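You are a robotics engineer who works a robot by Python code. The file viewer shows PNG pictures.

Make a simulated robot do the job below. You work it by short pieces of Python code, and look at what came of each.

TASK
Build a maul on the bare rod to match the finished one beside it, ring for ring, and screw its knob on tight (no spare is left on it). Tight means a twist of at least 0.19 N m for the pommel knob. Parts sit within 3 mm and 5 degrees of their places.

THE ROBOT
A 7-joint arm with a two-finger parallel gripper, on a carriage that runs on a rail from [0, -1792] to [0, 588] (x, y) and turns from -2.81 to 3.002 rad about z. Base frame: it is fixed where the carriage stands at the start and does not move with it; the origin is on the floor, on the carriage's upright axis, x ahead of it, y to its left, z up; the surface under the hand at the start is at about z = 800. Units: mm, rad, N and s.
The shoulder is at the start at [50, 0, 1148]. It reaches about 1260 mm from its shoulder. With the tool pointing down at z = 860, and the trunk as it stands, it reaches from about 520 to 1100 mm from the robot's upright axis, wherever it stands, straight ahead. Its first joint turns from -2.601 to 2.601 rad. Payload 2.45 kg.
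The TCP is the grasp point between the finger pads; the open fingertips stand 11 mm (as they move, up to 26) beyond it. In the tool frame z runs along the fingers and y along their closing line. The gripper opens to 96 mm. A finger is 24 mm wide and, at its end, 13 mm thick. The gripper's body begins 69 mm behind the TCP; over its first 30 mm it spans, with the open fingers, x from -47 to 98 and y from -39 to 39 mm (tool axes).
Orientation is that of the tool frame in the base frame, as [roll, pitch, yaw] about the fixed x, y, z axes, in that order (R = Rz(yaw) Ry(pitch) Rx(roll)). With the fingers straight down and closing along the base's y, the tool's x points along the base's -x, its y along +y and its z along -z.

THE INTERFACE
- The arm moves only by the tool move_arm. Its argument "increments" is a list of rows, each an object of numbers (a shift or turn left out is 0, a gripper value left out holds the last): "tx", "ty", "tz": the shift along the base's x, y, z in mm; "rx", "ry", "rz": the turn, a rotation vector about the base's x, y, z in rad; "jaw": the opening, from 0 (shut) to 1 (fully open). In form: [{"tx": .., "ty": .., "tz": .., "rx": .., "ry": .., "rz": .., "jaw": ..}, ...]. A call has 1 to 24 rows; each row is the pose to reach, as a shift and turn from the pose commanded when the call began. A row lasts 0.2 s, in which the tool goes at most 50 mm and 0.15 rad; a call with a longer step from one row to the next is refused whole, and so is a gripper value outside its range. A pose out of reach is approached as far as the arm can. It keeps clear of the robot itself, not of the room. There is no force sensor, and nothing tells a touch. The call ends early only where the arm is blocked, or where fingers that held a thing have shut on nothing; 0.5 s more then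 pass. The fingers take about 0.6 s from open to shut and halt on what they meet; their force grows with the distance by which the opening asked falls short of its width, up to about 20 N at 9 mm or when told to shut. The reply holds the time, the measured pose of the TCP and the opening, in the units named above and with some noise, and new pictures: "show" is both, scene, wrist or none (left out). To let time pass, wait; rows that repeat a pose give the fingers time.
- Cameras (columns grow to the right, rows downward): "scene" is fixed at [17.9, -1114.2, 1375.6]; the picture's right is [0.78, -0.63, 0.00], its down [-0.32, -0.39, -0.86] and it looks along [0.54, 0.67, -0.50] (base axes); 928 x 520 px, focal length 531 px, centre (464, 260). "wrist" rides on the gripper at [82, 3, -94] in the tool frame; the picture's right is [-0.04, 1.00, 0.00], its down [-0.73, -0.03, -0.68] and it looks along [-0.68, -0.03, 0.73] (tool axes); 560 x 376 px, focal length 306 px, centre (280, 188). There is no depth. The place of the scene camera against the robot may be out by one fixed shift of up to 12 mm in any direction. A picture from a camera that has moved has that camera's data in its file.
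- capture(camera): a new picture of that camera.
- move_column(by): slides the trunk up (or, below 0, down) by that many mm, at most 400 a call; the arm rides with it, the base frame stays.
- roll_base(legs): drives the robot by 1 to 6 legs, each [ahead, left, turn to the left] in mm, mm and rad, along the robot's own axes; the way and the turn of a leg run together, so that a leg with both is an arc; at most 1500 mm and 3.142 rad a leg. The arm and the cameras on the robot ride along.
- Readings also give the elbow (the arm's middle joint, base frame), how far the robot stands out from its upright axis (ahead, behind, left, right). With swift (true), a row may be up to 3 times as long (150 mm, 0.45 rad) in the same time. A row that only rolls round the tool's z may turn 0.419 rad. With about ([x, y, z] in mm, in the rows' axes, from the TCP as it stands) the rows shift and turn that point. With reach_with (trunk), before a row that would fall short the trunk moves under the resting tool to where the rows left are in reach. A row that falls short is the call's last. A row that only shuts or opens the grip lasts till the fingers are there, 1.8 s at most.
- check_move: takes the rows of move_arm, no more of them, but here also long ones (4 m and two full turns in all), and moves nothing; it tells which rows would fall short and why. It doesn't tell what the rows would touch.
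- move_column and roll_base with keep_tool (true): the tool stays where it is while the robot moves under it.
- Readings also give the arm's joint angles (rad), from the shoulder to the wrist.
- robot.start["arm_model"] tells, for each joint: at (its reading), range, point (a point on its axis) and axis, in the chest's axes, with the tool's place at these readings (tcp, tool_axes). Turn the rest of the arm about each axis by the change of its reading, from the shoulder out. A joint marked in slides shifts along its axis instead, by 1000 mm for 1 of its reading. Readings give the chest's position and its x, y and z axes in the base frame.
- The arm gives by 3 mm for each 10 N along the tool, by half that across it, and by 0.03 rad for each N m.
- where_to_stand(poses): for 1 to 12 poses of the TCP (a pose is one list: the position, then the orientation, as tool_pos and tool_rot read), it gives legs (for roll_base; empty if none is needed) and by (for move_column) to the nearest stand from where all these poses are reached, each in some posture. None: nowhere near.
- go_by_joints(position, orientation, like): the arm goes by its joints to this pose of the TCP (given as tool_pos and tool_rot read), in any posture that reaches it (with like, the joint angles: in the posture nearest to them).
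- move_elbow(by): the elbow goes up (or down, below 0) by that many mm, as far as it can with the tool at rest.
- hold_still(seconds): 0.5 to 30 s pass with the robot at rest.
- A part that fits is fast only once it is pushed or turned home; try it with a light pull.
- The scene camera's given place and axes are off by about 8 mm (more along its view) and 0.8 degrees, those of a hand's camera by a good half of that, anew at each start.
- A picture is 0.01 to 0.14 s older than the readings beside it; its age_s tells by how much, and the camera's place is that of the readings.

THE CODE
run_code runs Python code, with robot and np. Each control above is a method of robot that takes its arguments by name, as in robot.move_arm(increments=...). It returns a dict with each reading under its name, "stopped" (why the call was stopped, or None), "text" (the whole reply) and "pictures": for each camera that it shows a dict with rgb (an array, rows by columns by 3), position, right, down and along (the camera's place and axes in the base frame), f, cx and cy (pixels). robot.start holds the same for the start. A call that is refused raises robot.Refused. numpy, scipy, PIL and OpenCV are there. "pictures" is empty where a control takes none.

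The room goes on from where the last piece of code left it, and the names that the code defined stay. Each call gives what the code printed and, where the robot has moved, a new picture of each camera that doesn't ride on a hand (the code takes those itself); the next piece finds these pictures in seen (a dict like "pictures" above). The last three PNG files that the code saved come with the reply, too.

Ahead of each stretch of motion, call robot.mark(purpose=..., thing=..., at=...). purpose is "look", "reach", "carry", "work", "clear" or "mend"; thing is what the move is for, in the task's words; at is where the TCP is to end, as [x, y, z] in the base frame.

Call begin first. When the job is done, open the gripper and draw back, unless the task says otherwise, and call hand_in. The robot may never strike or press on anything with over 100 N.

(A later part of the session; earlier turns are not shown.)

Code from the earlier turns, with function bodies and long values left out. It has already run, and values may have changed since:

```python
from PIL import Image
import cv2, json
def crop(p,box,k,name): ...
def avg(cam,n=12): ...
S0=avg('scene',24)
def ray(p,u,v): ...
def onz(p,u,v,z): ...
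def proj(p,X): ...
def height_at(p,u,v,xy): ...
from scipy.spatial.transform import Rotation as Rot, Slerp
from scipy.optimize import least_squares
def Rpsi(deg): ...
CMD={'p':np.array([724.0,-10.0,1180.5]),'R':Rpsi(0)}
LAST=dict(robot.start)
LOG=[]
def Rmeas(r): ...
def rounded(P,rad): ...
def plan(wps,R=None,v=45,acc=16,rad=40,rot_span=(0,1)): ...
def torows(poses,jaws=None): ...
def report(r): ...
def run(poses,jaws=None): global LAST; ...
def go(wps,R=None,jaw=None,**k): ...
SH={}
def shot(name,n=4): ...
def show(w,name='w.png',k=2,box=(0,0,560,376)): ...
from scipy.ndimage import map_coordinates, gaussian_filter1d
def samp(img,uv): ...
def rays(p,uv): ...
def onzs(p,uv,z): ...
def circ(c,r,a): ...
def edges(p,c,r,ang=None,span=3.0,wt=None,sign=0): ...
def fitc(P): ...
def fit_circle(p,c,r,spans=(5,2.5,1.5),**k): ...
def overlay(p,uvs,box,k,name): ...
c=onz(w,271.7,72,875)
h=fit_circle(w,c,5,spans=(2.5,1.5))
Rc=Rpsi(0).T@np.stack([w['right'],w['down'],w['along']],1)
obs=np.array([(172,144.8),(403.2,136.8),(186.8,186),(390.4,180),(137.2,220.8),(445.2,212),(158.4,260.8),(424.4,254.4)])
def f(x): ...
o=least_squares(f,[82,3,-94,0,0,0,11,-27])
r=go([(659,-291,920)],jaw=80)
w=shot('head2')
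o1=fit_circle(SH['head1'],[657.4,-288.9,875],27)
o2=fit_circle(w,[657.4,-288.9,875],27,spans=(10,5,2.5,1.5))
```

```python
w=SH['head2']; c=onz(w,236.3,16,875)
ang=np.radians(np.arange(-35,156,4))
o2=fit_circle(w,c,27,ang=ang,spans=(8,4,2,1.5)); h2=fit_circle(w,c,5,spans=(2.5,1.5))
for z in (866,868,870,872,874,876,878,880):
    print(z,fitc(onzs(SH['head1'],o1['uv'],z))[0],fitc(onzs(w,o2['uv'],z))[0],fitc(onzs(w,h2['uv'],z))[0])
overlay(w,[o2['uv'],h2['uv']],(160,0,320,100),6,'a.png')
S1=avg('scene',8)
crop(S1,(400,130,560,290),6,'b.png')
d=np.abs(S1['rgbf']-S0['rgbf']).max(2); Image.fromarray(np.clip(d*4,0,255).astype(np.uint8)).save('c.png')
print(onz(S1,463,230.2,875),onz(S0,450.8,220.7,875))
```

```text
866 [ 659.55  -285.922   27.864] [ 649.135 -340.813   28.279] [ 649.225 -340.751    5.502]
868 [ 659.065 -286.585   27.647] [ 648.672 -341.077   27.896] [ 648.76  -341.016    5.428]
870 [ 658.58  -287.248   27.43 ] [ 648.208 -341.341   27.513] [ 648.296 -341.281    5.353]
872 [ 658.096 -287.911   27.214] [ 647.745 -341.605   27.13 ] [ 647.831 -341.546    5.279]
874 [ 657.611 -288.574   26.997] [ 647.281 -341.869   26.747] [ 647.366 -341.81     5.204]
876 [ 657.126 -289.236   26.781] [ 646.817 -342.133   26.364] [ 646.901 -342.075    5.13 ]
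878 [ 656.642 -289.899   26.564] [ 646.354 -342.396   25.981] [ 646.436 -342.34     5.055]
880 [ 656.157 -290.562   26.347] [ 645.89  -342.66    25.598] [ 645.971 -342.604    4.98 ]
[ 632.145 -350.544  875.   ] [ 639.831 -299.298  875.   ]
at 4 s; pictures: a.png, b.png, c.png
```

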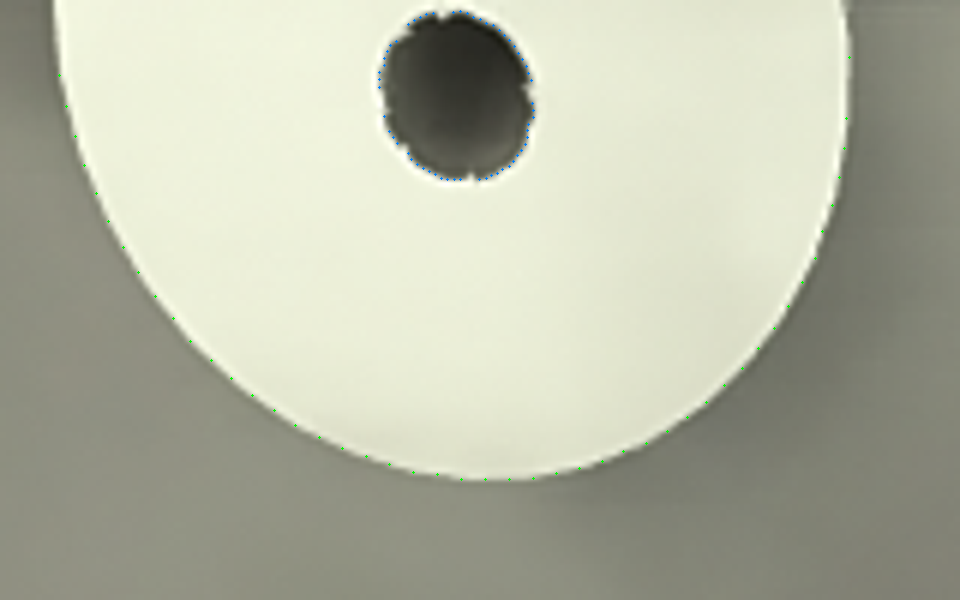

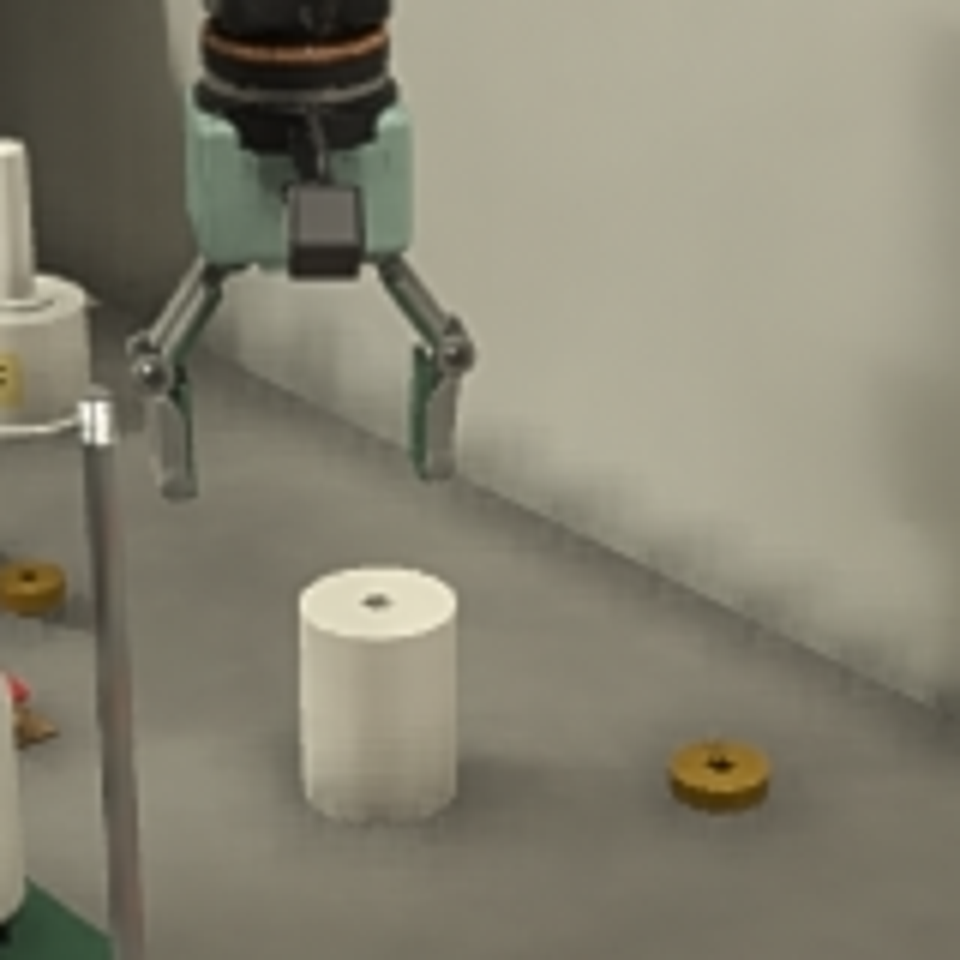

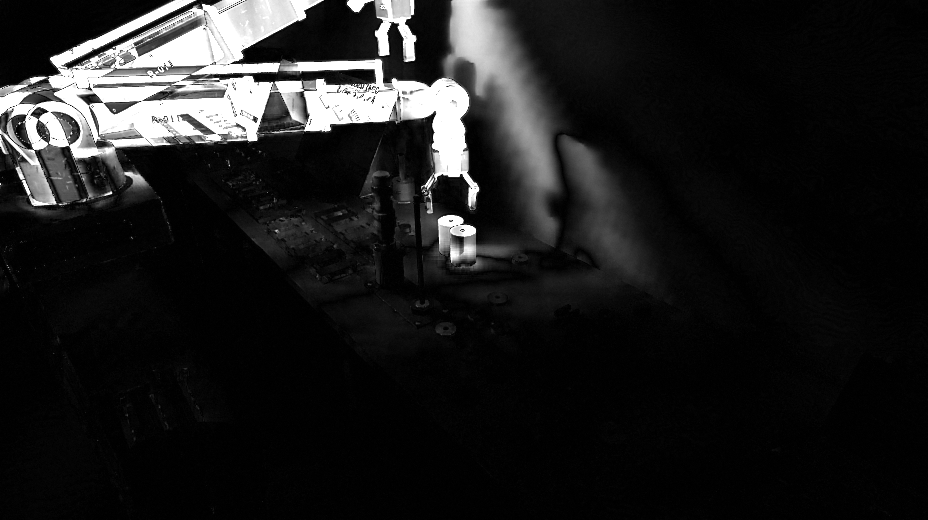

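```python
AM=robot.start['arm_model']
def FK(r):
    q=np.array(r['joint angles'])-np.array(AM['at']); p=np.array(AM['tcp'],float); R=np.array(AM['tool_axes'],float).T
    for j in range(6,-1,-1):
        ax=np.array(AM['axis'][j]); ax=ax/np.linalg.norm(ax)
        if AM['slides'][j]: p=p+ax*1000*q[j]
        else:
            Q=Rot.from_rotvec(ax*q[j]).as_matrix(); o=np.array(AM['point'][j]); p=o+Q@(p-o); R=Q@R
    C=np.array(r['chest axes']).T
    return np.array(r['chest position'])+C@p, C@R
robot.mark(purpose='reach',thing='maul head',at=[651,-343,872])
r=go([(651,-343,912),(651,-343,872)],rad=25,v=30,acc=12)
w=shot('head3'); show(w)
for k,w in SH.items():
    p,R=FK(w['r']); print(k,(p-w['cmd_p']),w['tp']-w['cmd_p'],R.T@(w['position']-p),R.T@w['right']*1000,R.T@w['along']*1000)
o3=fit_circle(w,[648.2,-341.3,870],27.5,spans=(8,4,2,1.5))
for z in (866,868,870,872,874):
    print(z,fitc(onzs(SH['head2'],o2['uv'],z))[0],fitc(onzs(w,o3['uv'],z))[0])
overlay(w,[o3['uv']],(140,50,440,270),4,'a.png')
```

```text
t 5.6 cmd [ 651. -343.  872.] err [-1.7 -1.  -1.1] rot err [-0.001  0.002  0.001] grip 80.0 chest [0.0, 0.1, 1148.8] stopped None
start [-0.661  0.65   0.753] [ 0.5 -0.3 -0.4] [ 81.339   2.946 -93.947] [-38.479 999.305   0.359] [-679.302  -26.361  733.4  ]
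head1 [ 0.342 -0.84   1.161] [ 0.7 -0.9 -1.1] [ 82.041   2.238 -92.551] [-39.027 999.278   1.647] [-677.781  -27.791  734.697]
head2 [-1.448  0.6    0.235] [-1.5 -0.3 -0.1] [ 82.144   2.292 -93.21 ] [-39.077 999.201  -0.453] [-678.403  -26.247  734.177]
head3 [-1.928 -0.693  0.069] [-1.7 -1.  -1.1] [ 81.228   2.847 -92.786] [-38.784 999.251   1.578] [-678.558  -27.356  734.046]
866 [ 649.135 -340.813   28.279] [ 648.649 -342.575   28.458]
868 [ 648.672 -341.077   27.896] [ 647.798 -343.989   27.884]
870 [ 648.208 -341.341   27.513] [ 646.948 -345.402   27.31 ]
872 [ 647.745 -341.605   27.13 ] [ 646.097 -346.815   26.735]
874 [ 647.281 -341.869   26.747] [ 645.247 -348.228   26.161]
at 6 s; pictures: scene, w.png, a.png
```

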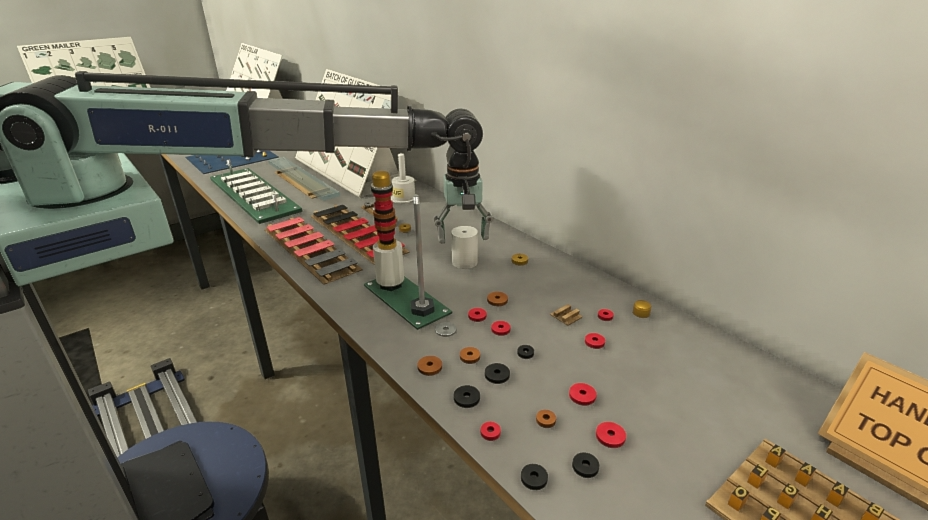

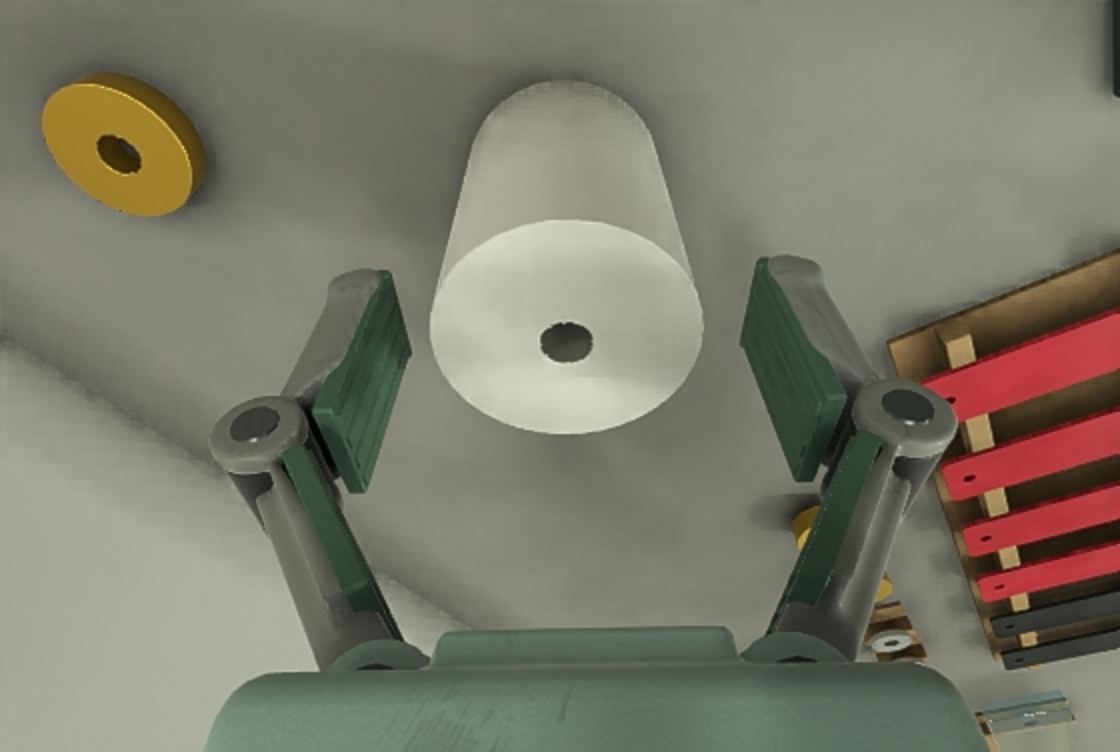

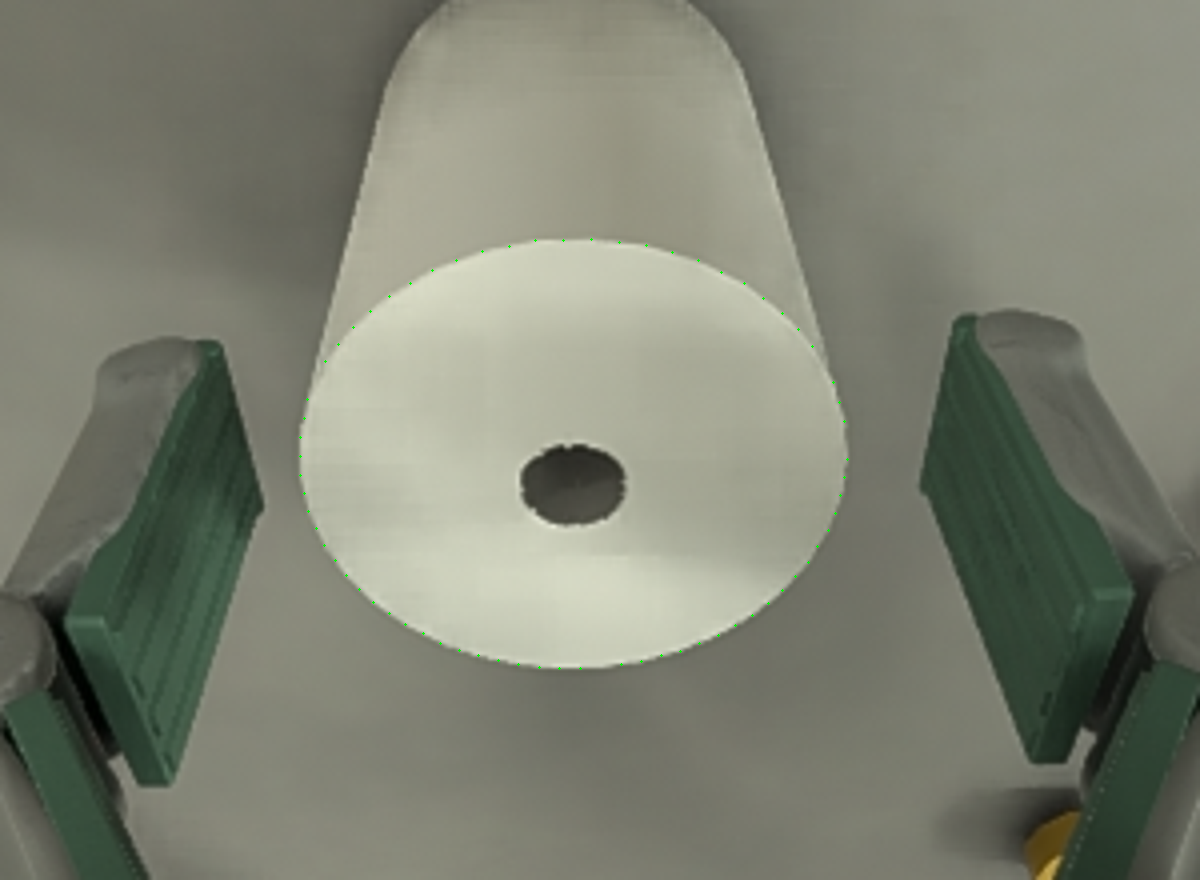

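```python
p=np.array([650.8,-345.7,872])
r=run([(p,CMD['R']),(p,CMD['R']),(p,CMD['R'])],{0:68,2:0})
w=shot('head4'); show(w)
o4=fit_circle(w,[647,-345.4,869.3],27.5,spans=(8,4,2,1.5))
print(o4['c'],o4['r'],o4['mad'])
overlay(w,[o4['uv']],(140,20,440,240),4,'a.png')
```

```text
t 7.0 cmd [ 650.8 -345.7  872. ] err [-0.7 -1.5 -0.1] rot err [-0.002  0.001  0.001] grip 54.9 chest [0.0, 0.1, 1148.8] stopped None
[ 646.677 -345.302  869.3  ] 27.51713249791046 0.07396989470355031
at 7 s; pictures: scene, w.png, a.png
```

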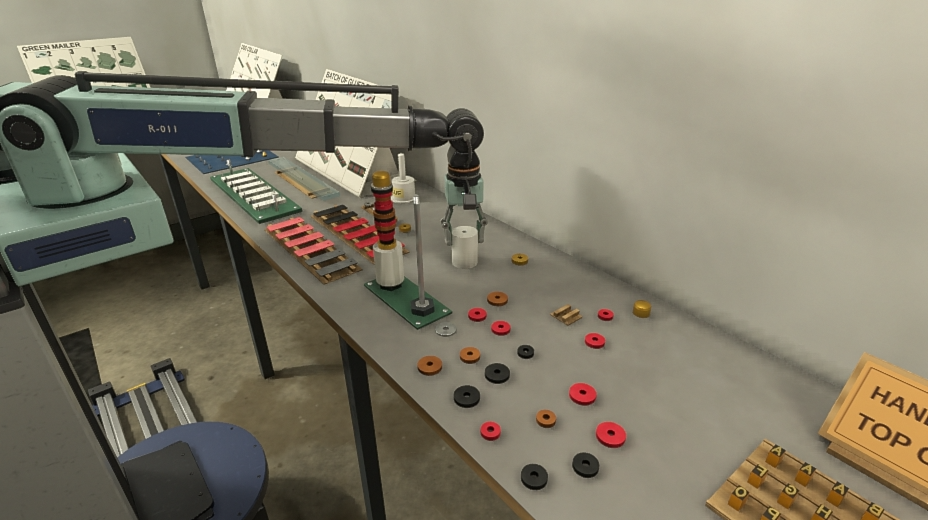

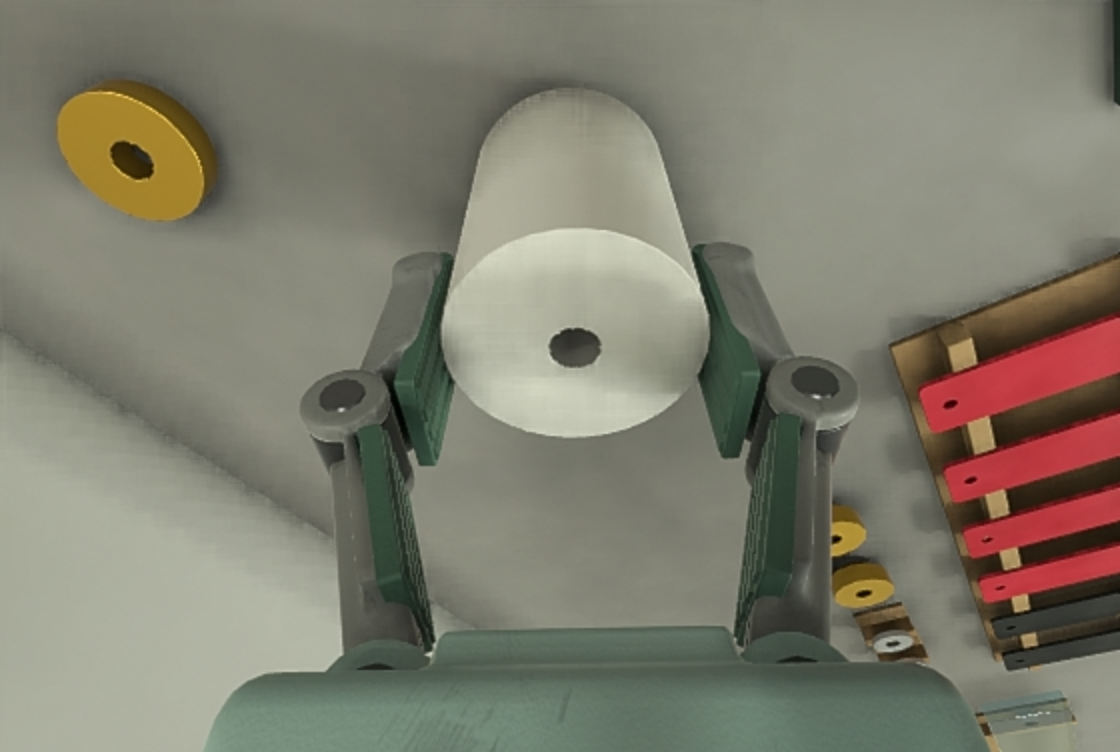

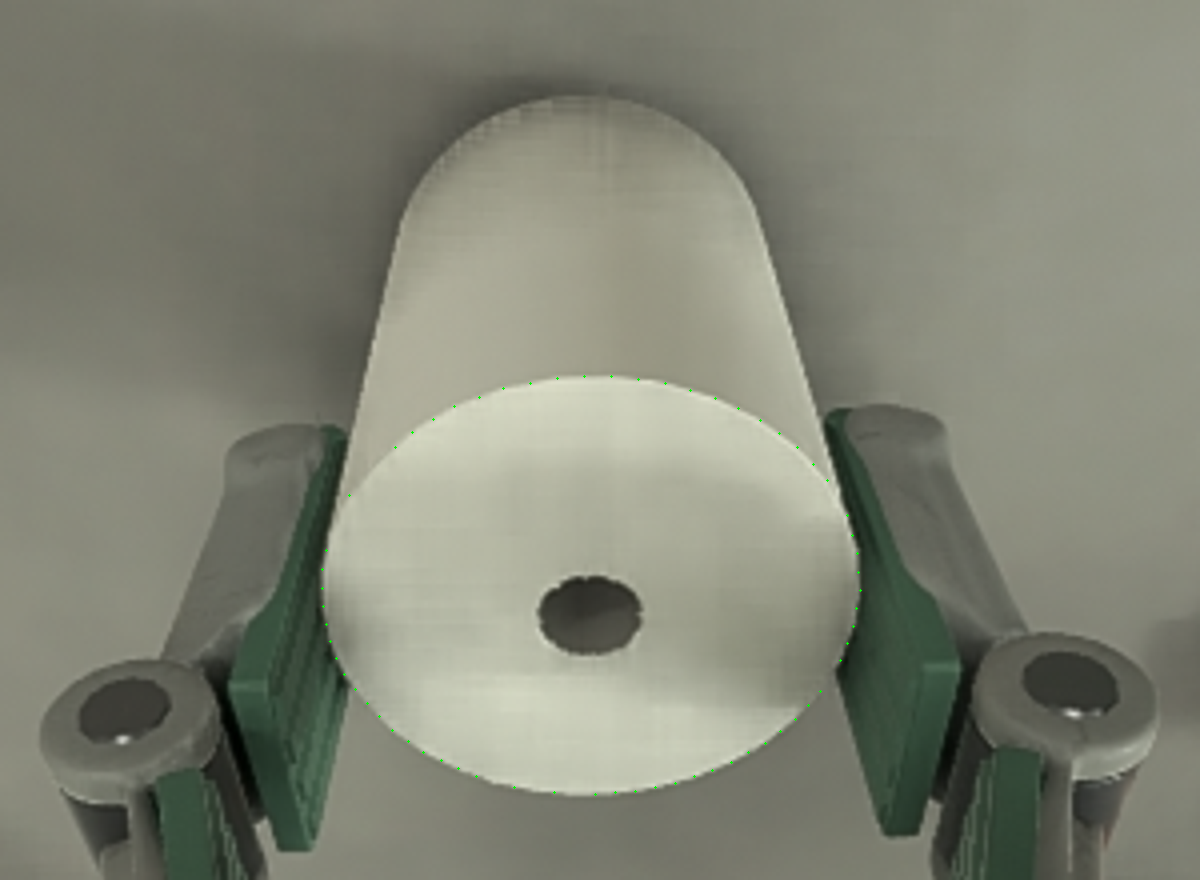

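```python
robot.mark(purpose='carry',thing='maul head',at=[467,-446,985])
r=go([(650.8,-345.7,960),(560,-450,1065)],rad=60,v=40,acc=12)
w=shot('c1',8); show(w)
crop(w,(380,0,560,260),4.5,'a.png')
```

```text
t 9.4 cmd [ 560. -450. 1065.] err [-1.8 -0.1 -0.3] rot err [-0.    -0.001  0.   ] grip 54.9 chest [0.0, -0.1, 1148.8] stopped None
at 9 s; pictures: scene, w.png, a.png
```

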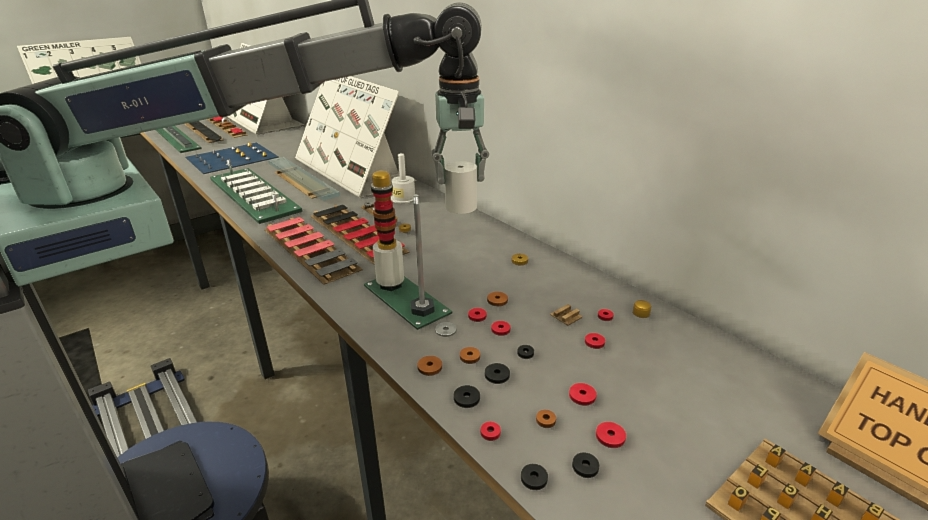

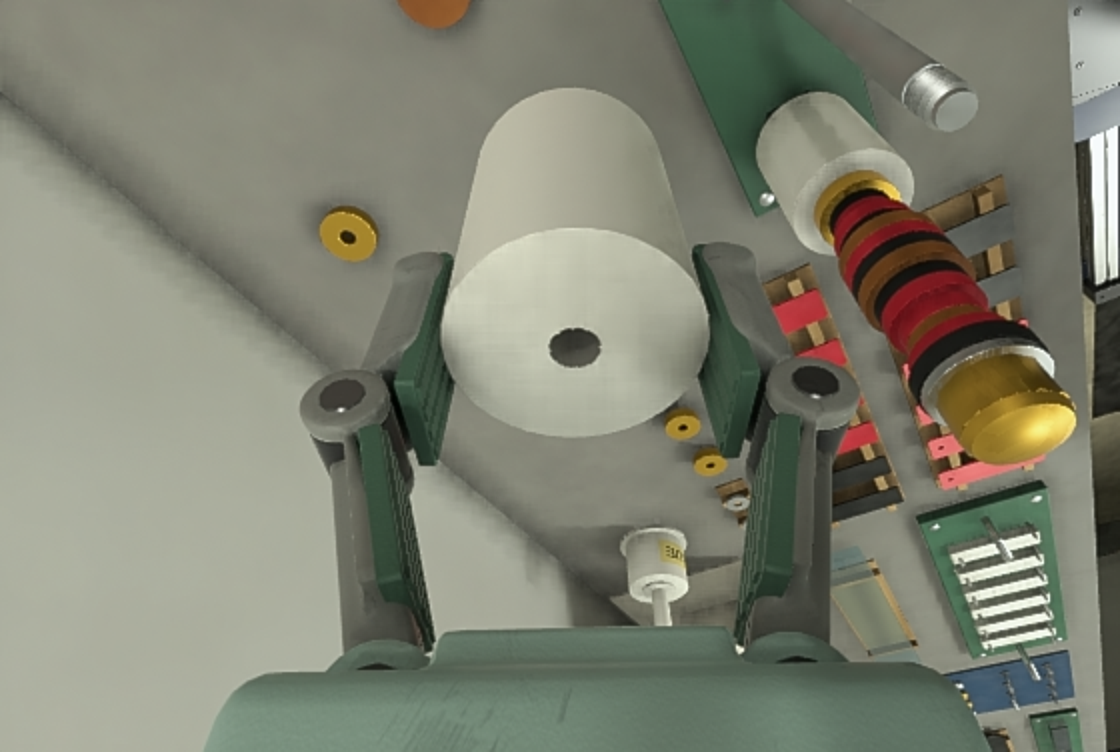

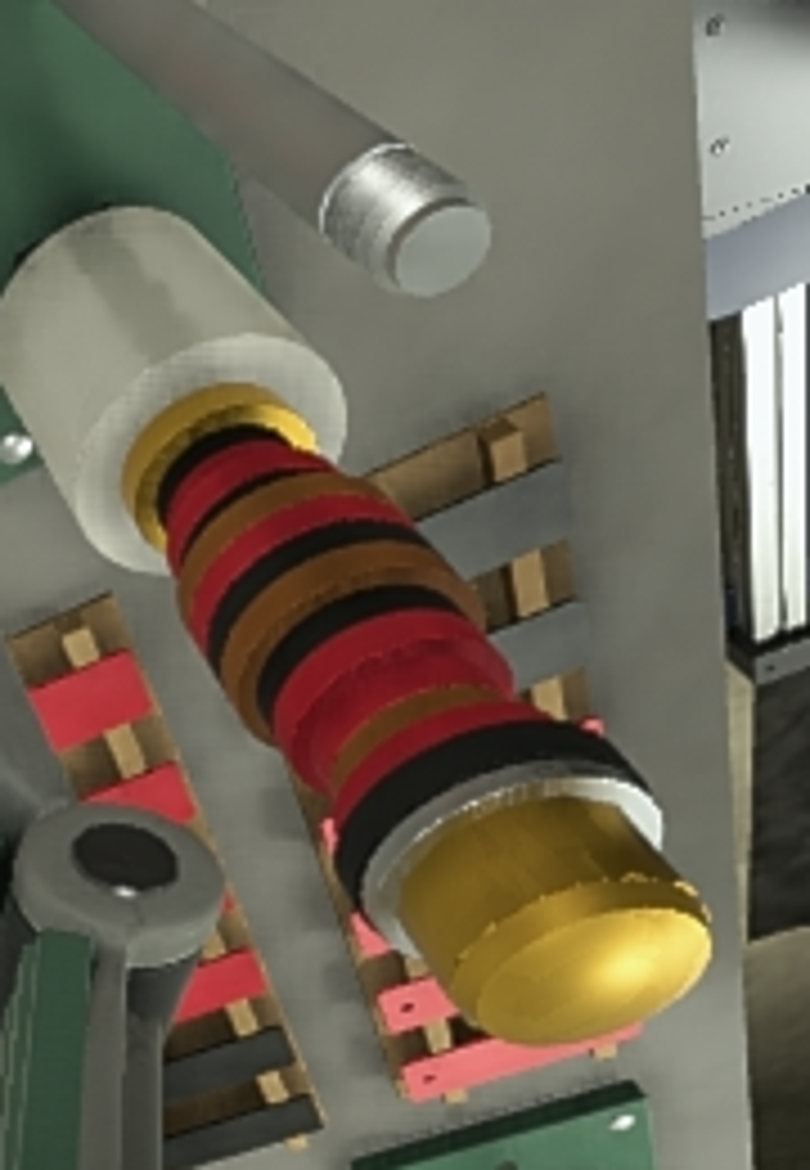

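```python
w=SH['c1']
for z in (1020,1025,1030,1035): print(z,onz(w,380+443/4.5,250/4.5,z),onz(S0,340+456/6,150+272/6,z))
r=go([(508,-452,1115)],v=30,acc=12)
w=shot('c2',8); show(w)
crop(w,(280,0,480,220),5,'a.png')
```

```text
1020 [ 466.324 -429.778 1020.   ] [ 473.435 -421.958 1020.   ]
1025 [ 468.066 -432.958 1025.   ] [ 467.03  -431.692 1025.   ]
1030 [ 469.808 -436.137 1030.   ] [ 460.624 -441.425 1030.   ]
1035 [ 471.55  -439.316 1035.   ] [ 454.219 -451.158 1035.   ]
t 11.0 cmd [ 508. -452. 1115.] err [ 0.3  0.3 -0.3] rot err [-0.    -0.001  0.   ] grip 54.9 chest [0.1, -0.0, 1148.8] stopped None
at 11 s; pictures: scene, w.png, a.png
```

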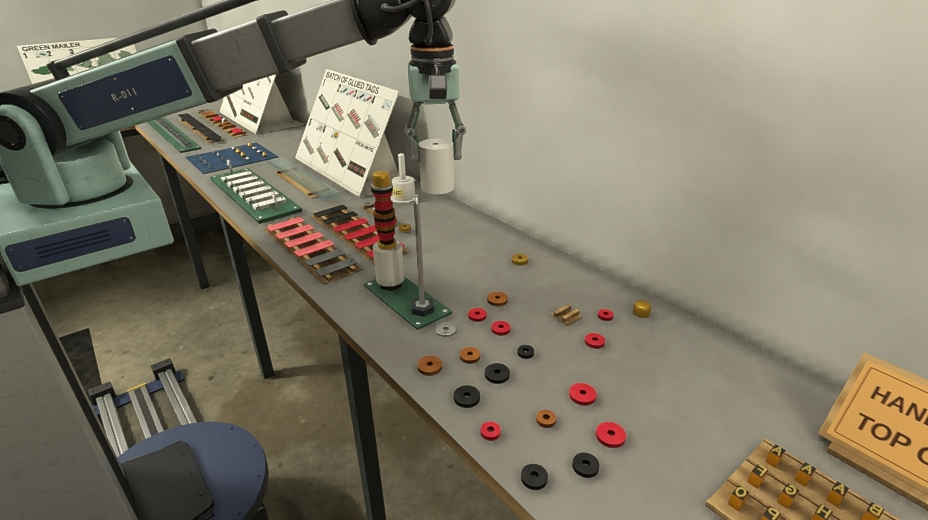

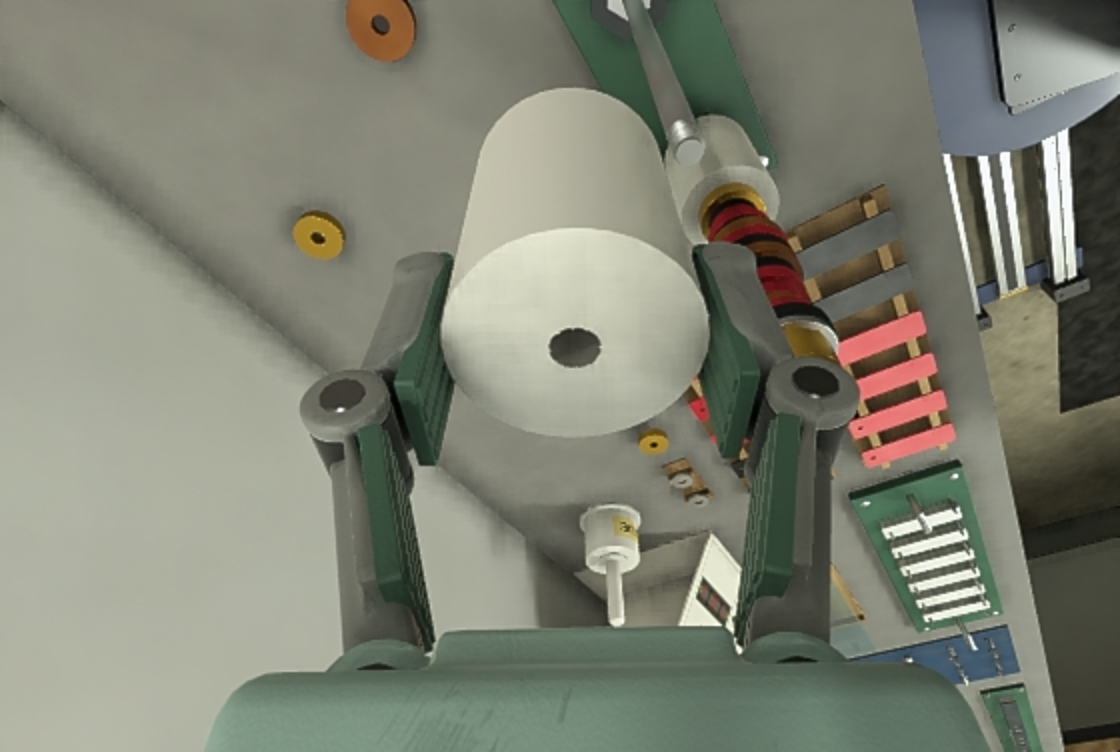

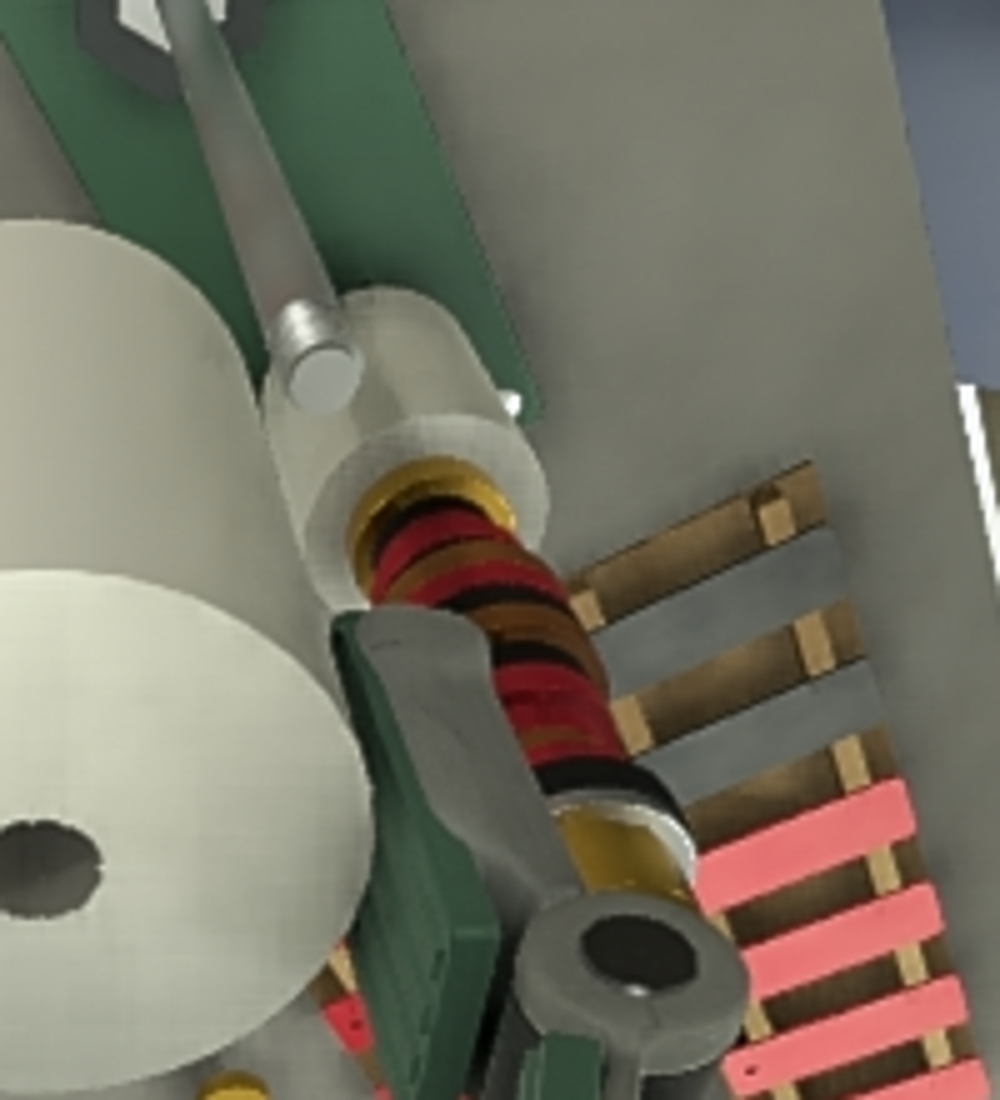

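```python
OBS={}
def addobs(view,name,c,r,**k):
    o=fit_circle(SH[view],c,r,**k); uv=o['uv']; uv=uv[(uv[:,1]>2)&(uv[:,0]>2)&(uv[:,0]<558)]; OBS[(view,name)]=uv; print(view,name,o['c'].round(2),round(o['r'],2),round(o['mad'],3),len(uv)); return o
def at(view,u,v,z): return onz(SH[view],u,v,z)
addobs('c1','tip',at('c1',380+443/4.5,250/4.5,1030),3.8,spans=(1.5,1,1))
addobs('c2','tip',at('c2',280+323/5,380/5,1030),3.8,spans=(1.2,1,1),wt=(0,0,1),sign=-1)
for v,uv in dict(head3=(59.5,76.5),head4=(66,80),c1=(174,118.5),c2=(158.7,119.3)).items():
    addobs(v,'brass_h',at(v,*uv,808),5.2,spans=(2,1.5,1))
addobs('c2','tan1_h',at('c2',190.3,12.5,808),5.2,spans=(2,1.5,1))
for v,uv in dict(head1=(356,141.5),c1=(341.3,213.7)).items(): addobs(v,'nutA_h',at(v,*uv,810),3,spans=(1.5,1))
for v,uv in dict(head1=(373,172.7),head4=(432,296.7),c1=(354.8,232.5),c2=(326.8,222.3)).items(): addobs(v,'nutB_h',at(v,*uv,810),3,spans=(1.5,1))
addobs('head3','head',[647,-345.4,869.3],27.5); addobs('head4','head',[647,-345.4,869.3],27.5)
ang=np.radians(np.arange(-150,25,4))
addobs('c1','mhead',at('c1',380+212/4.5,458/4.5,892),27.5,ang=ang,spans=(3,2,1.5),wt=(1,1,1),sign=-1)
addobs('c2','mhead',at('c2',280+427/5,522/5,892),27.5,ang=np.radians(np.arange(-185,15,4)),spans=(3,2,1.5),wt=(1,1,1),sign=-1)
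overlay(SH['c1'],[v for k,v in OBS.items() if k[0]=='c1'],(370,20,510,140),7,'a.png')
overlay(SH['c2'],[v for k,v in OBS.items() if k[0]=='c2'],(310,40,410,140),8,'b.png')
for z in (1024,1026,1028,1030,1032): print(z,fitc(onzs(SH['c1'],OBS['c1','tip'],z))[0],fitc(onzs(SH['c2'],OBS['c2','tip'],z))[0])
for k,w in SH.items():
    p,R=FK(w['r']); print(k,(p-w['cmd_p']).round(1),(w['tp']-w['cmd_p']).round(1),(w['position']-R@np.array([82,3,-94])-w['cmd_p']).round(1),(R.T@w['right']*1000).round(1),(R.T@w['along']*1000).round(1),(Rot.from_matrix(w['tR']@R.T).as_rotvec()*1000).round(1))
```

```text
c1 tip [ 469.87 -436.   1030.  ] 4.07 0.066 71
c2 tip [ 469.97 -438.12 1030.  ] 3.97 0.067 58
head3 brass_h [ 738.95 -418.2   808.  ] 5.16 0.075 66
head4 brass_h [ 738.22 -418.77  808.  ] 5.17 0.07 68
c1 brass_h [ 739.65 -419.47  808.  ] 4.92 0.117 70
c2 brass_h [ 738.71 -421.4   808.  ] 4.8 0.157 67
c2 tan1_h [ 600.77 -500.71  808.  ] 5.26 0.086 71
head1 nutA_h [ 632.39 -140.47  810.  ] 3.72 0.127 72
c1 nutA_h [ 631.26 -137.51  810.  ] 3.69 0.232 72
head1 nutB_h [632.6  -81.01 810.  ] 3.63 0.111 72
head4 nutB_h [630.71 -81.26 810.  ] 3.78 0.111 62
c1 nutB_h [631.66 -77.66 810.  ] 3.61 0.194 71
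c2 nutB_h [630.26 -81.59 810.  ] 3.62 0.192 69
head3 head [ 647.25 -344.91  869.3 ] 27.51 0.063 68
head4 head [ 646.68 -345.31  869.3 ] 27.52 0.075 63
c1 mhead [ 470.9 -327.9  892. ] 27.28 0.131 35
c2 mhead [ 470.4  -330.24  892.  ] 27.26 0.321 31
1024 [ 467.79  -432.176    4.26 ] [ 470.212 -435.309    4.095]
1026 [ 468.486 -433.45     4.197] [ 470.134 -436.246    4.05 ]
1028 [ 469.181 -434.724    4.135] [ 470.056 -437.183    4.006]
1030 [ 469.877 -435.998    4.072] [ 469.978 -438.12     3.962]
1032 [ 470.573 -437.272    4.009] [ 469.9   -439.057    3.918]
start [-0.7  0.6  0.8] [ 0.5 -0.3 -0.4] [-0.   0.6  0.7] [-38.5 999.3   0.4] [-679.3  -26.4  733.4] [0.5 0.  1.7]
head1 [ 0.3 -0.8  1.2] [ 0.7 -0.9 -1.1] [ 1.  -1.2 -0.3] [-39.  999.3   1.6] [-677.8  -27.8  734.7] [0.2 0.3 1. ]
head2 [-1.4  0.6  0.2] [-1.5 -0.3 -0.1] [-0.9  0.1 -0.6] [-39.1 999.2  -0.5] [-678.4  -26.2  734.2] [ 0.8 -0.7 -0.3]
head3 [-1.9 -0.7  0.1] [-1.7 -1.  -1.1] [-1.4 -0.1 -1.1] [-38.8 999.3   1.6] [-678.6  -27.4  734. ] [ 0.1 -1.7 -0.5]
head4 [ 0.6 -2.5  0.4] [-0.7 -1.5 -0.1] [-1.3 -0.6 -0. ] [-38.8 999.2   0.7] [-678.   -26.8  734.6] [-0.  -1.8 -0.5]
c1 [ 0.1 -1.2  1.1] [-1.8 -0.1 -0.3] [-1.3  0.8  1. ] [-39.  999.2  -1.3] [-679.4  -25.6  733.4] [-0.4 -0.5 -0.3]
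c2 [-0.1 -0.9  1.8] [ 0.3  0.3 -0.3] [-1.5 -0.6  0.5] [-39.4 999.3   0.9] [-677.7  -27.4  734.9] [-0.4 -0.6 -1.3]
at 11 s; pictures: a.png, b.png
```

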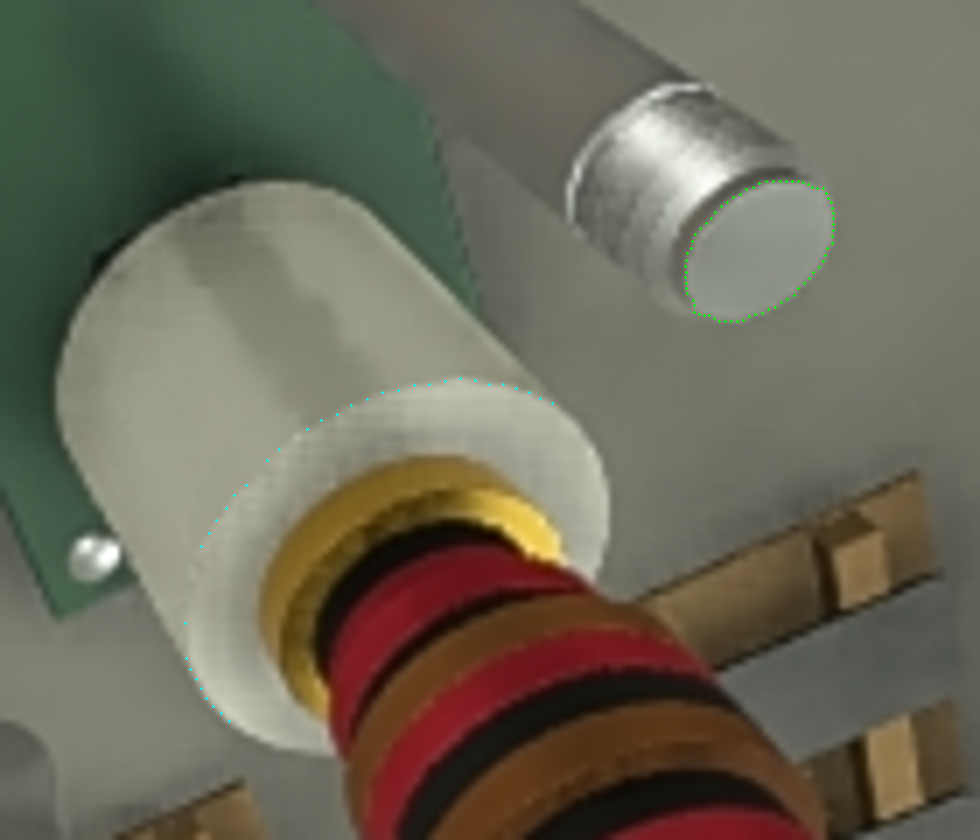

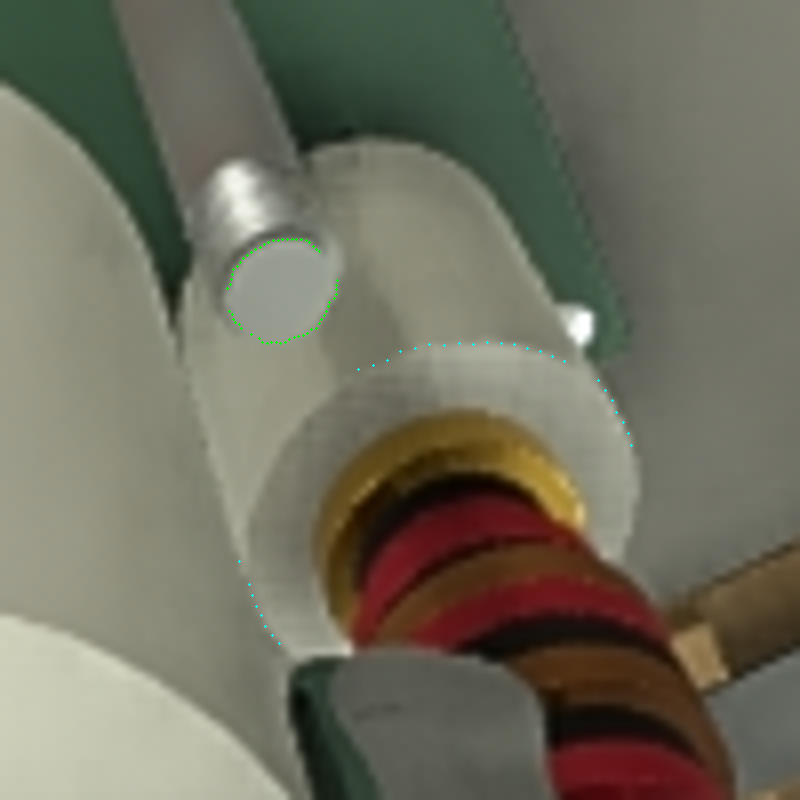

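```python
from scipy.sparse import lil_matrix
def Cmat(w): return np.stack([w['right'],w['down'],w['along']],1)
def orth(M): u,_,vt=np.linalg.svd(M); return u@vt
RC0=orth(np.mean([FK(w['r'])[1].T@Cmat(w) for w in SH.values()],0)); PC0=np.array([82,3,-94.])
def toolpose(w):
    p,R=FK(w['r']); Rc=Cmat(w)@RC0.T
    Rm=orth(R+w['tR']+Rc)
    return (p-np.array([0,0,1.0])+w['tp']+w['position']-Rm@PC0)/3,Rm
HE=dict(p=np.array([81.8,-.4,-95.9]),R=Rot.from_rotvec([-.004,.013,-.001]).as_matrix()@RC0,f=305.5)
def cam_from(w,p,R,he=None):
    he=he or HE; C=R@he['R']; c=dict(w); c.update(position=p+R@he['p'],right=C[:,0],down=C[:,1],along=C[:,2],f=he['f']); return c
def cam(w): return cam_from(w,*toolpose(w))
def gmask(view,polys):
    m=np.full((376,560),255,np.uint8); m[305:]=0
    for P in polys: cv2.fillPoly(m,[(np.array(P)/2).astype(np.int32)],0)
    return m
held=[(470,70),(670,70),(700,235),(770,235),(800,345),(875,360),(850,700),(300,700),(290,360),(390,240)]
MASK={'head1':gmask(0,[[(0,0),(620,0),(620,600),(0,700)],[(770,260),(890,260),(950,390),(1045,410),(1040,520),(900,700),(770,700)]]),
 'head2':gmask(0,[[(0,0),(620,0),(620,600),(0,700)],[(730,245),(835,245),(875,370),(965,390),(965,460),(870,700),(730,700)]]),
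 'head3':gmask(0,[[(230,60),(730,60),(730,700),(0,700),(0,300),(230,300)],[(730,245),(835,245),(875,370),(965,390),(965,460),(870,700),(730,700)]]),
 'head4':gmask(0,[held]),'c1':gmask(0,[held,[(750,80),(760,0),(1120,0),(1120,480),(960,480),(790,260)]]),'c2':gmask(0,[held,[(900,0),(1120,0),(1120,752),(1060,752)],[(600,0),(680,0),(790,190),(850,340),(700,340)]])}
def gray(w): return cv2.cvtColor(w['rgb'],cv2.COLOR_RGB2GRAY)
def track(ca,cb,uv,z,hw=5,sr=6):
    # patch from a, found in b through the plane z; returns uv in b
    g=np.mgrid[-hw:hw+.1:.5,-hw:hw+.1:.5][::-1].transpose(1,2,0); G=np.mgrid[-hw-sr:hw+sr+.1:.5,-hw-sr:hw+sr+.1:.5][::-1].transpose(1,2,0)
    T=samp(ca['rgbf'],uv+g).astype(np.float32); q=proj(cb,onzs(ca,uv+G,z)); I=samp(cb['rgbf'],q).astype(np.float32)
    T=cv2.GaussianBlur(T,(0,0),1); I=cv2.GaussianBlur(I,(0,0),1)
    m=cv2.matchTemplate(I,T,cv2.TM_CCOEFF_NORMED); j,i=np.unravel_index(m.argmax(),m.shape)
    if min(i,j)==0 or max(i,j)==m.shape[0]-1: return None,0
    H=np.array([[m[j,i+1]-2*m[j,i]+m[j,i-1],(m[j+1,i+1]-m[j+1,i-1]-m[j-1,i+1]+m[j-1,i-1])/4],[0,m[j+1,i]-2*m[j,i]+m[j-1,i]]]); H[1,0]=H[0,1]
    ev=np.linalg.eigvalsh(-H)
    if ev[0]<.008: return None,0
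    d=-np.linalg.solve(H,[(m[j,i+1]-m[j,i-1])/2,(m[j+1,i]-m[j-1,i])/2])
    off=(np.array([i,j])+d)*.5-sr
    return proj(cb,onzs(ca,uv+off,z)),m.max()
def tracks(a,bs,z=806,n=120):
    ca=cam(SH[a]); out=[]
    P=cv2.goodFeaturesToTrack(gray(ca),n,.02,7,mask=cv2.erode(MASK[a],np.ones((9,9),np.uint8),borderValue=0))[:,0]+.5
    for uv in P:
        t={a:uv.astype(float)}
        for b in bs:
            if b==a: continue
            cb=cam(SH[b]); X=onzs(ca,uv,z); q=proj(cb,X)
            if (X-cb['position'])@cb['along']<30 or not(7<q[0]<553 and 7<q[1]<300) or MASK[b][int(q[1])-4:int(q[1])+5,int(q[0])-4:int(q[0])+5].min()==0: continue
            q,s=track(ca,cb,uv,z)
            if s>.93: t[b]=q
        if len(t)>1: out.append(t)
    return out
V=list(MASK); TR=sum([tracks(a,V) for a in ['head1','c1','c2']],[])
print(len(TR),{v:sum(v in t for t in TR) for v in V})
FING=[('start',47.9,11,np.array([(172,144.8),(403.2,136.8),(186.8,186),(390.4,180)]))]
def BA(V,TR,OBS,rprior={},verbose=True):
    names=sorted({k[1] for k in OBS if k[0] in V}); P0={v:toolpose(SH[v]) for v in V}
    c0=[]
    for n in names:
        v=[k[0] for k in OBS if k[1]==n and k[0] in V][0]; z=ZG.get(n,808); x,_=fitc(onzs(cam(SH[v]),OBS[v,n],z)); c0+= [x[0],x[1],z,x[2]]
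    x0=np.r_[np.zeros(7),np.zeros(6*len(V)),c0]
    ti=np.array([i for i,t in enumerate(TR) for v in t if v in V]); vi=np.array([V.index(v) for t in TR for v in t if v in V]); U=np.array([t[v] for t in TR for v in t if v in V])
    wts=np.ones(len(ti))
    def unpack(x):
        he=dict(p=PC0+x[:3],R=Rot.from_rotvec(x[3:6]/1000).as_matrix()@RC0,f=305.5+x[6]); cs={};ps={}
        for i,v in enumerate(V):
            d=x[7+6*i:13+6*i]; ps[v]=(P0[v][0]+d[:3],Rot.from_rotvec(d[3:]/1000).as_matrix()@P0[v][1]); cs[v]=cam_from(SH[v],*ps[v],he)
        return he,ps,cs,dict(zip(names,x[7+6*len(V):].reshape(-1,4)))
    def tr_res(he,cs):
        O=np.array([cs[v]['position'] for v in V])[vi]; C=np.array([Cmat(cs[v]) for v in V])[vi]
        d=np.einsum('nij,nj->ni',C,np.c_[(U-[280,188])/he['f'],np.ones(len(U))]); d/=np.linalg.norm(d,axis=1)[:,None]
        dist=np.abs((O[:,2]-806)/d[:,2]); M=(np.eye(3)-d[:,:,None]*d[:,None])/dist[:,None,None]**2
        A=np.tile(np.eye(3)*1e-16,(len(TR),1,1)); b=np.zeros((len(TR),3)); np.add.at(A,ti,M); np.add.at(b,ti,np.einsum('nij,nj->ni',M,O))
        X=np.linalg.solve(A,b[...,None])[...,0]; e=np.einsum('nij,ni->nj',C,X[ti]-O)
        return np.array([280,188])+he['f']*e[:,:2]/e[:,2:]-U,X
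    def f(x):
        he,ps,cs,ci=unpack(x); R=[x[:3]/3,x[3:6]/6,x[6:7]/.7,(x[7:7+6*len(V)].reshape(-1,6)/[.5,.5,.5,.7,.7,.7]).ravel()]
        e=tr_res(he,cs)[0]/.25; n=np.linalg.norm(e,axis=1)[:,None]+1e-9; R.append((e*np.sqrt(2*np.log1p(n*n/2))/n).ravel())
        for (v,n),uv in OBS.items():
            if v not in V: continue
            c=ci[n]; X=onzs(cs[v],uv,c[2]); s=np.linalg.norm(c[:3]-cs[v]['position'])/305
            rr=(np.linalg.norm(X[:,:2]-c[:2],axis=1)-c[3])/s
            R.append((rr-rr.mean())/(.06*np.sqrt(len(uv)))); R.append([rr.mean()/.12])
        for n,(r0,s) in rprior.items(): R.append([(ci[n][3]-r0)/s])
        for v,hy,z,ob in FING:
            X=np.array([(sx*11.3,sy*hy,z) for sx in (1,-1) for sy in (-1,1)]); d=(X-he['p'])@he['R']; R.append((np.array([280,188])+he['f']*d[:,:2]/d[:,2:]-ob).ravel()/1.)
        return np.concatenate(R)
    o=least_squares(f,x0,max_nfev=60); he,ps,cs,ci=unpack(o.x); sd=np.sqrt(np.diag(np.linalg.pinv(o.jac.T@o.jac)))
    e,X=tr_res(he,cs)
    if verbose:
        print('HE',he['p'],o.x[3:7],sd[:7],'med px',np.median(np.linalg.norm(e,axis=1)))
        for i,v in enumerate(V): print(v,'pose-cmd',(ps[v][0]-SH[v]['cmd_p']).round(2),'d',o.x[7+6*i:13+6*i].round(2))
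        for n,s in zip(names,sd[7+6*len(V):].reshape(-1,4)): print(n,ci[n].round(2),s.round(2))
    return he,ps,cs,ci,X
ZG=dict(tip=1030,head=870,mhead=892)
he,ps,cs,ci,X=BA(V,TR,{k:v for k,v in OBS.items() if k not in[('head4','head'),('c2','tan1_h'),('c2','mhead')]},dict(head=(27.5,.15),mhead=(27.5,.15)))
```

```text
73 {'head1': 53, 'head2': 29, 'head3': 7, 'head4': 11, 'c1': 39, 'c2': 34}
HE [ 83.606  -0.259 -95.307] [-2.614 -1.218 -1.559  0.21 ] [0.462 0.349 0.548 1.885 1.553 2.437 0.648] med px 0.06612524706255114
head1 pose-cmd [ 0.62 -0.55 -0.24] d [-0.05  0.46  0.18  0.23  0.28 -0.08]
head2 pose-cmd [-1.31 -0.22 -0.84] d [-0.02 -0.37 -0.38 -0.24 -0.07  0.23]
head3 pose-cmd [-1.36 -1.24 -0.98] d [ 0.29 -0.63  0.07 -0.09  0.12 -0.32]
head4 pose-cmd [-0.66 -1.34 -0.11] d [-0.19  0.22  0.13 -0.05  0.01 -0.01]
c1 pose-cmd [-0.89  0.23 -0.03] d [ 0.13  0.39 -0.31 -0.02 -0.32  0.2 ]
c2 pose-cmd [-0.57 -0.5   0.63] d [-0.15 -0.06  0.31  0.22 -0.    0.06]
brass_h [ 742.67 -421.8   806.74    5.19] [1.18 0.54 1.46 0.07]
head [ 648.96 -348.74  870.88   27.5 ] [0.45 0.62 0.81 0.15]
mhead [ 472.62 -329.74  890.29   27.5 ] [0.55 1.69 2.41 0.15]
nutA_h [ 633.21 -139.73  809.61    3.72] [0.66 0.98 1.   0.13]
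nutB_h [633.22 -80.   809.95   3.73] [0.76 1.06 0.95 0.09]
tip [ 472.58 -440.29 1031.51    4.01] [0.43 0.71 1.08 0.05]
at 11 s; pictures: none, as the robot has not moved
```

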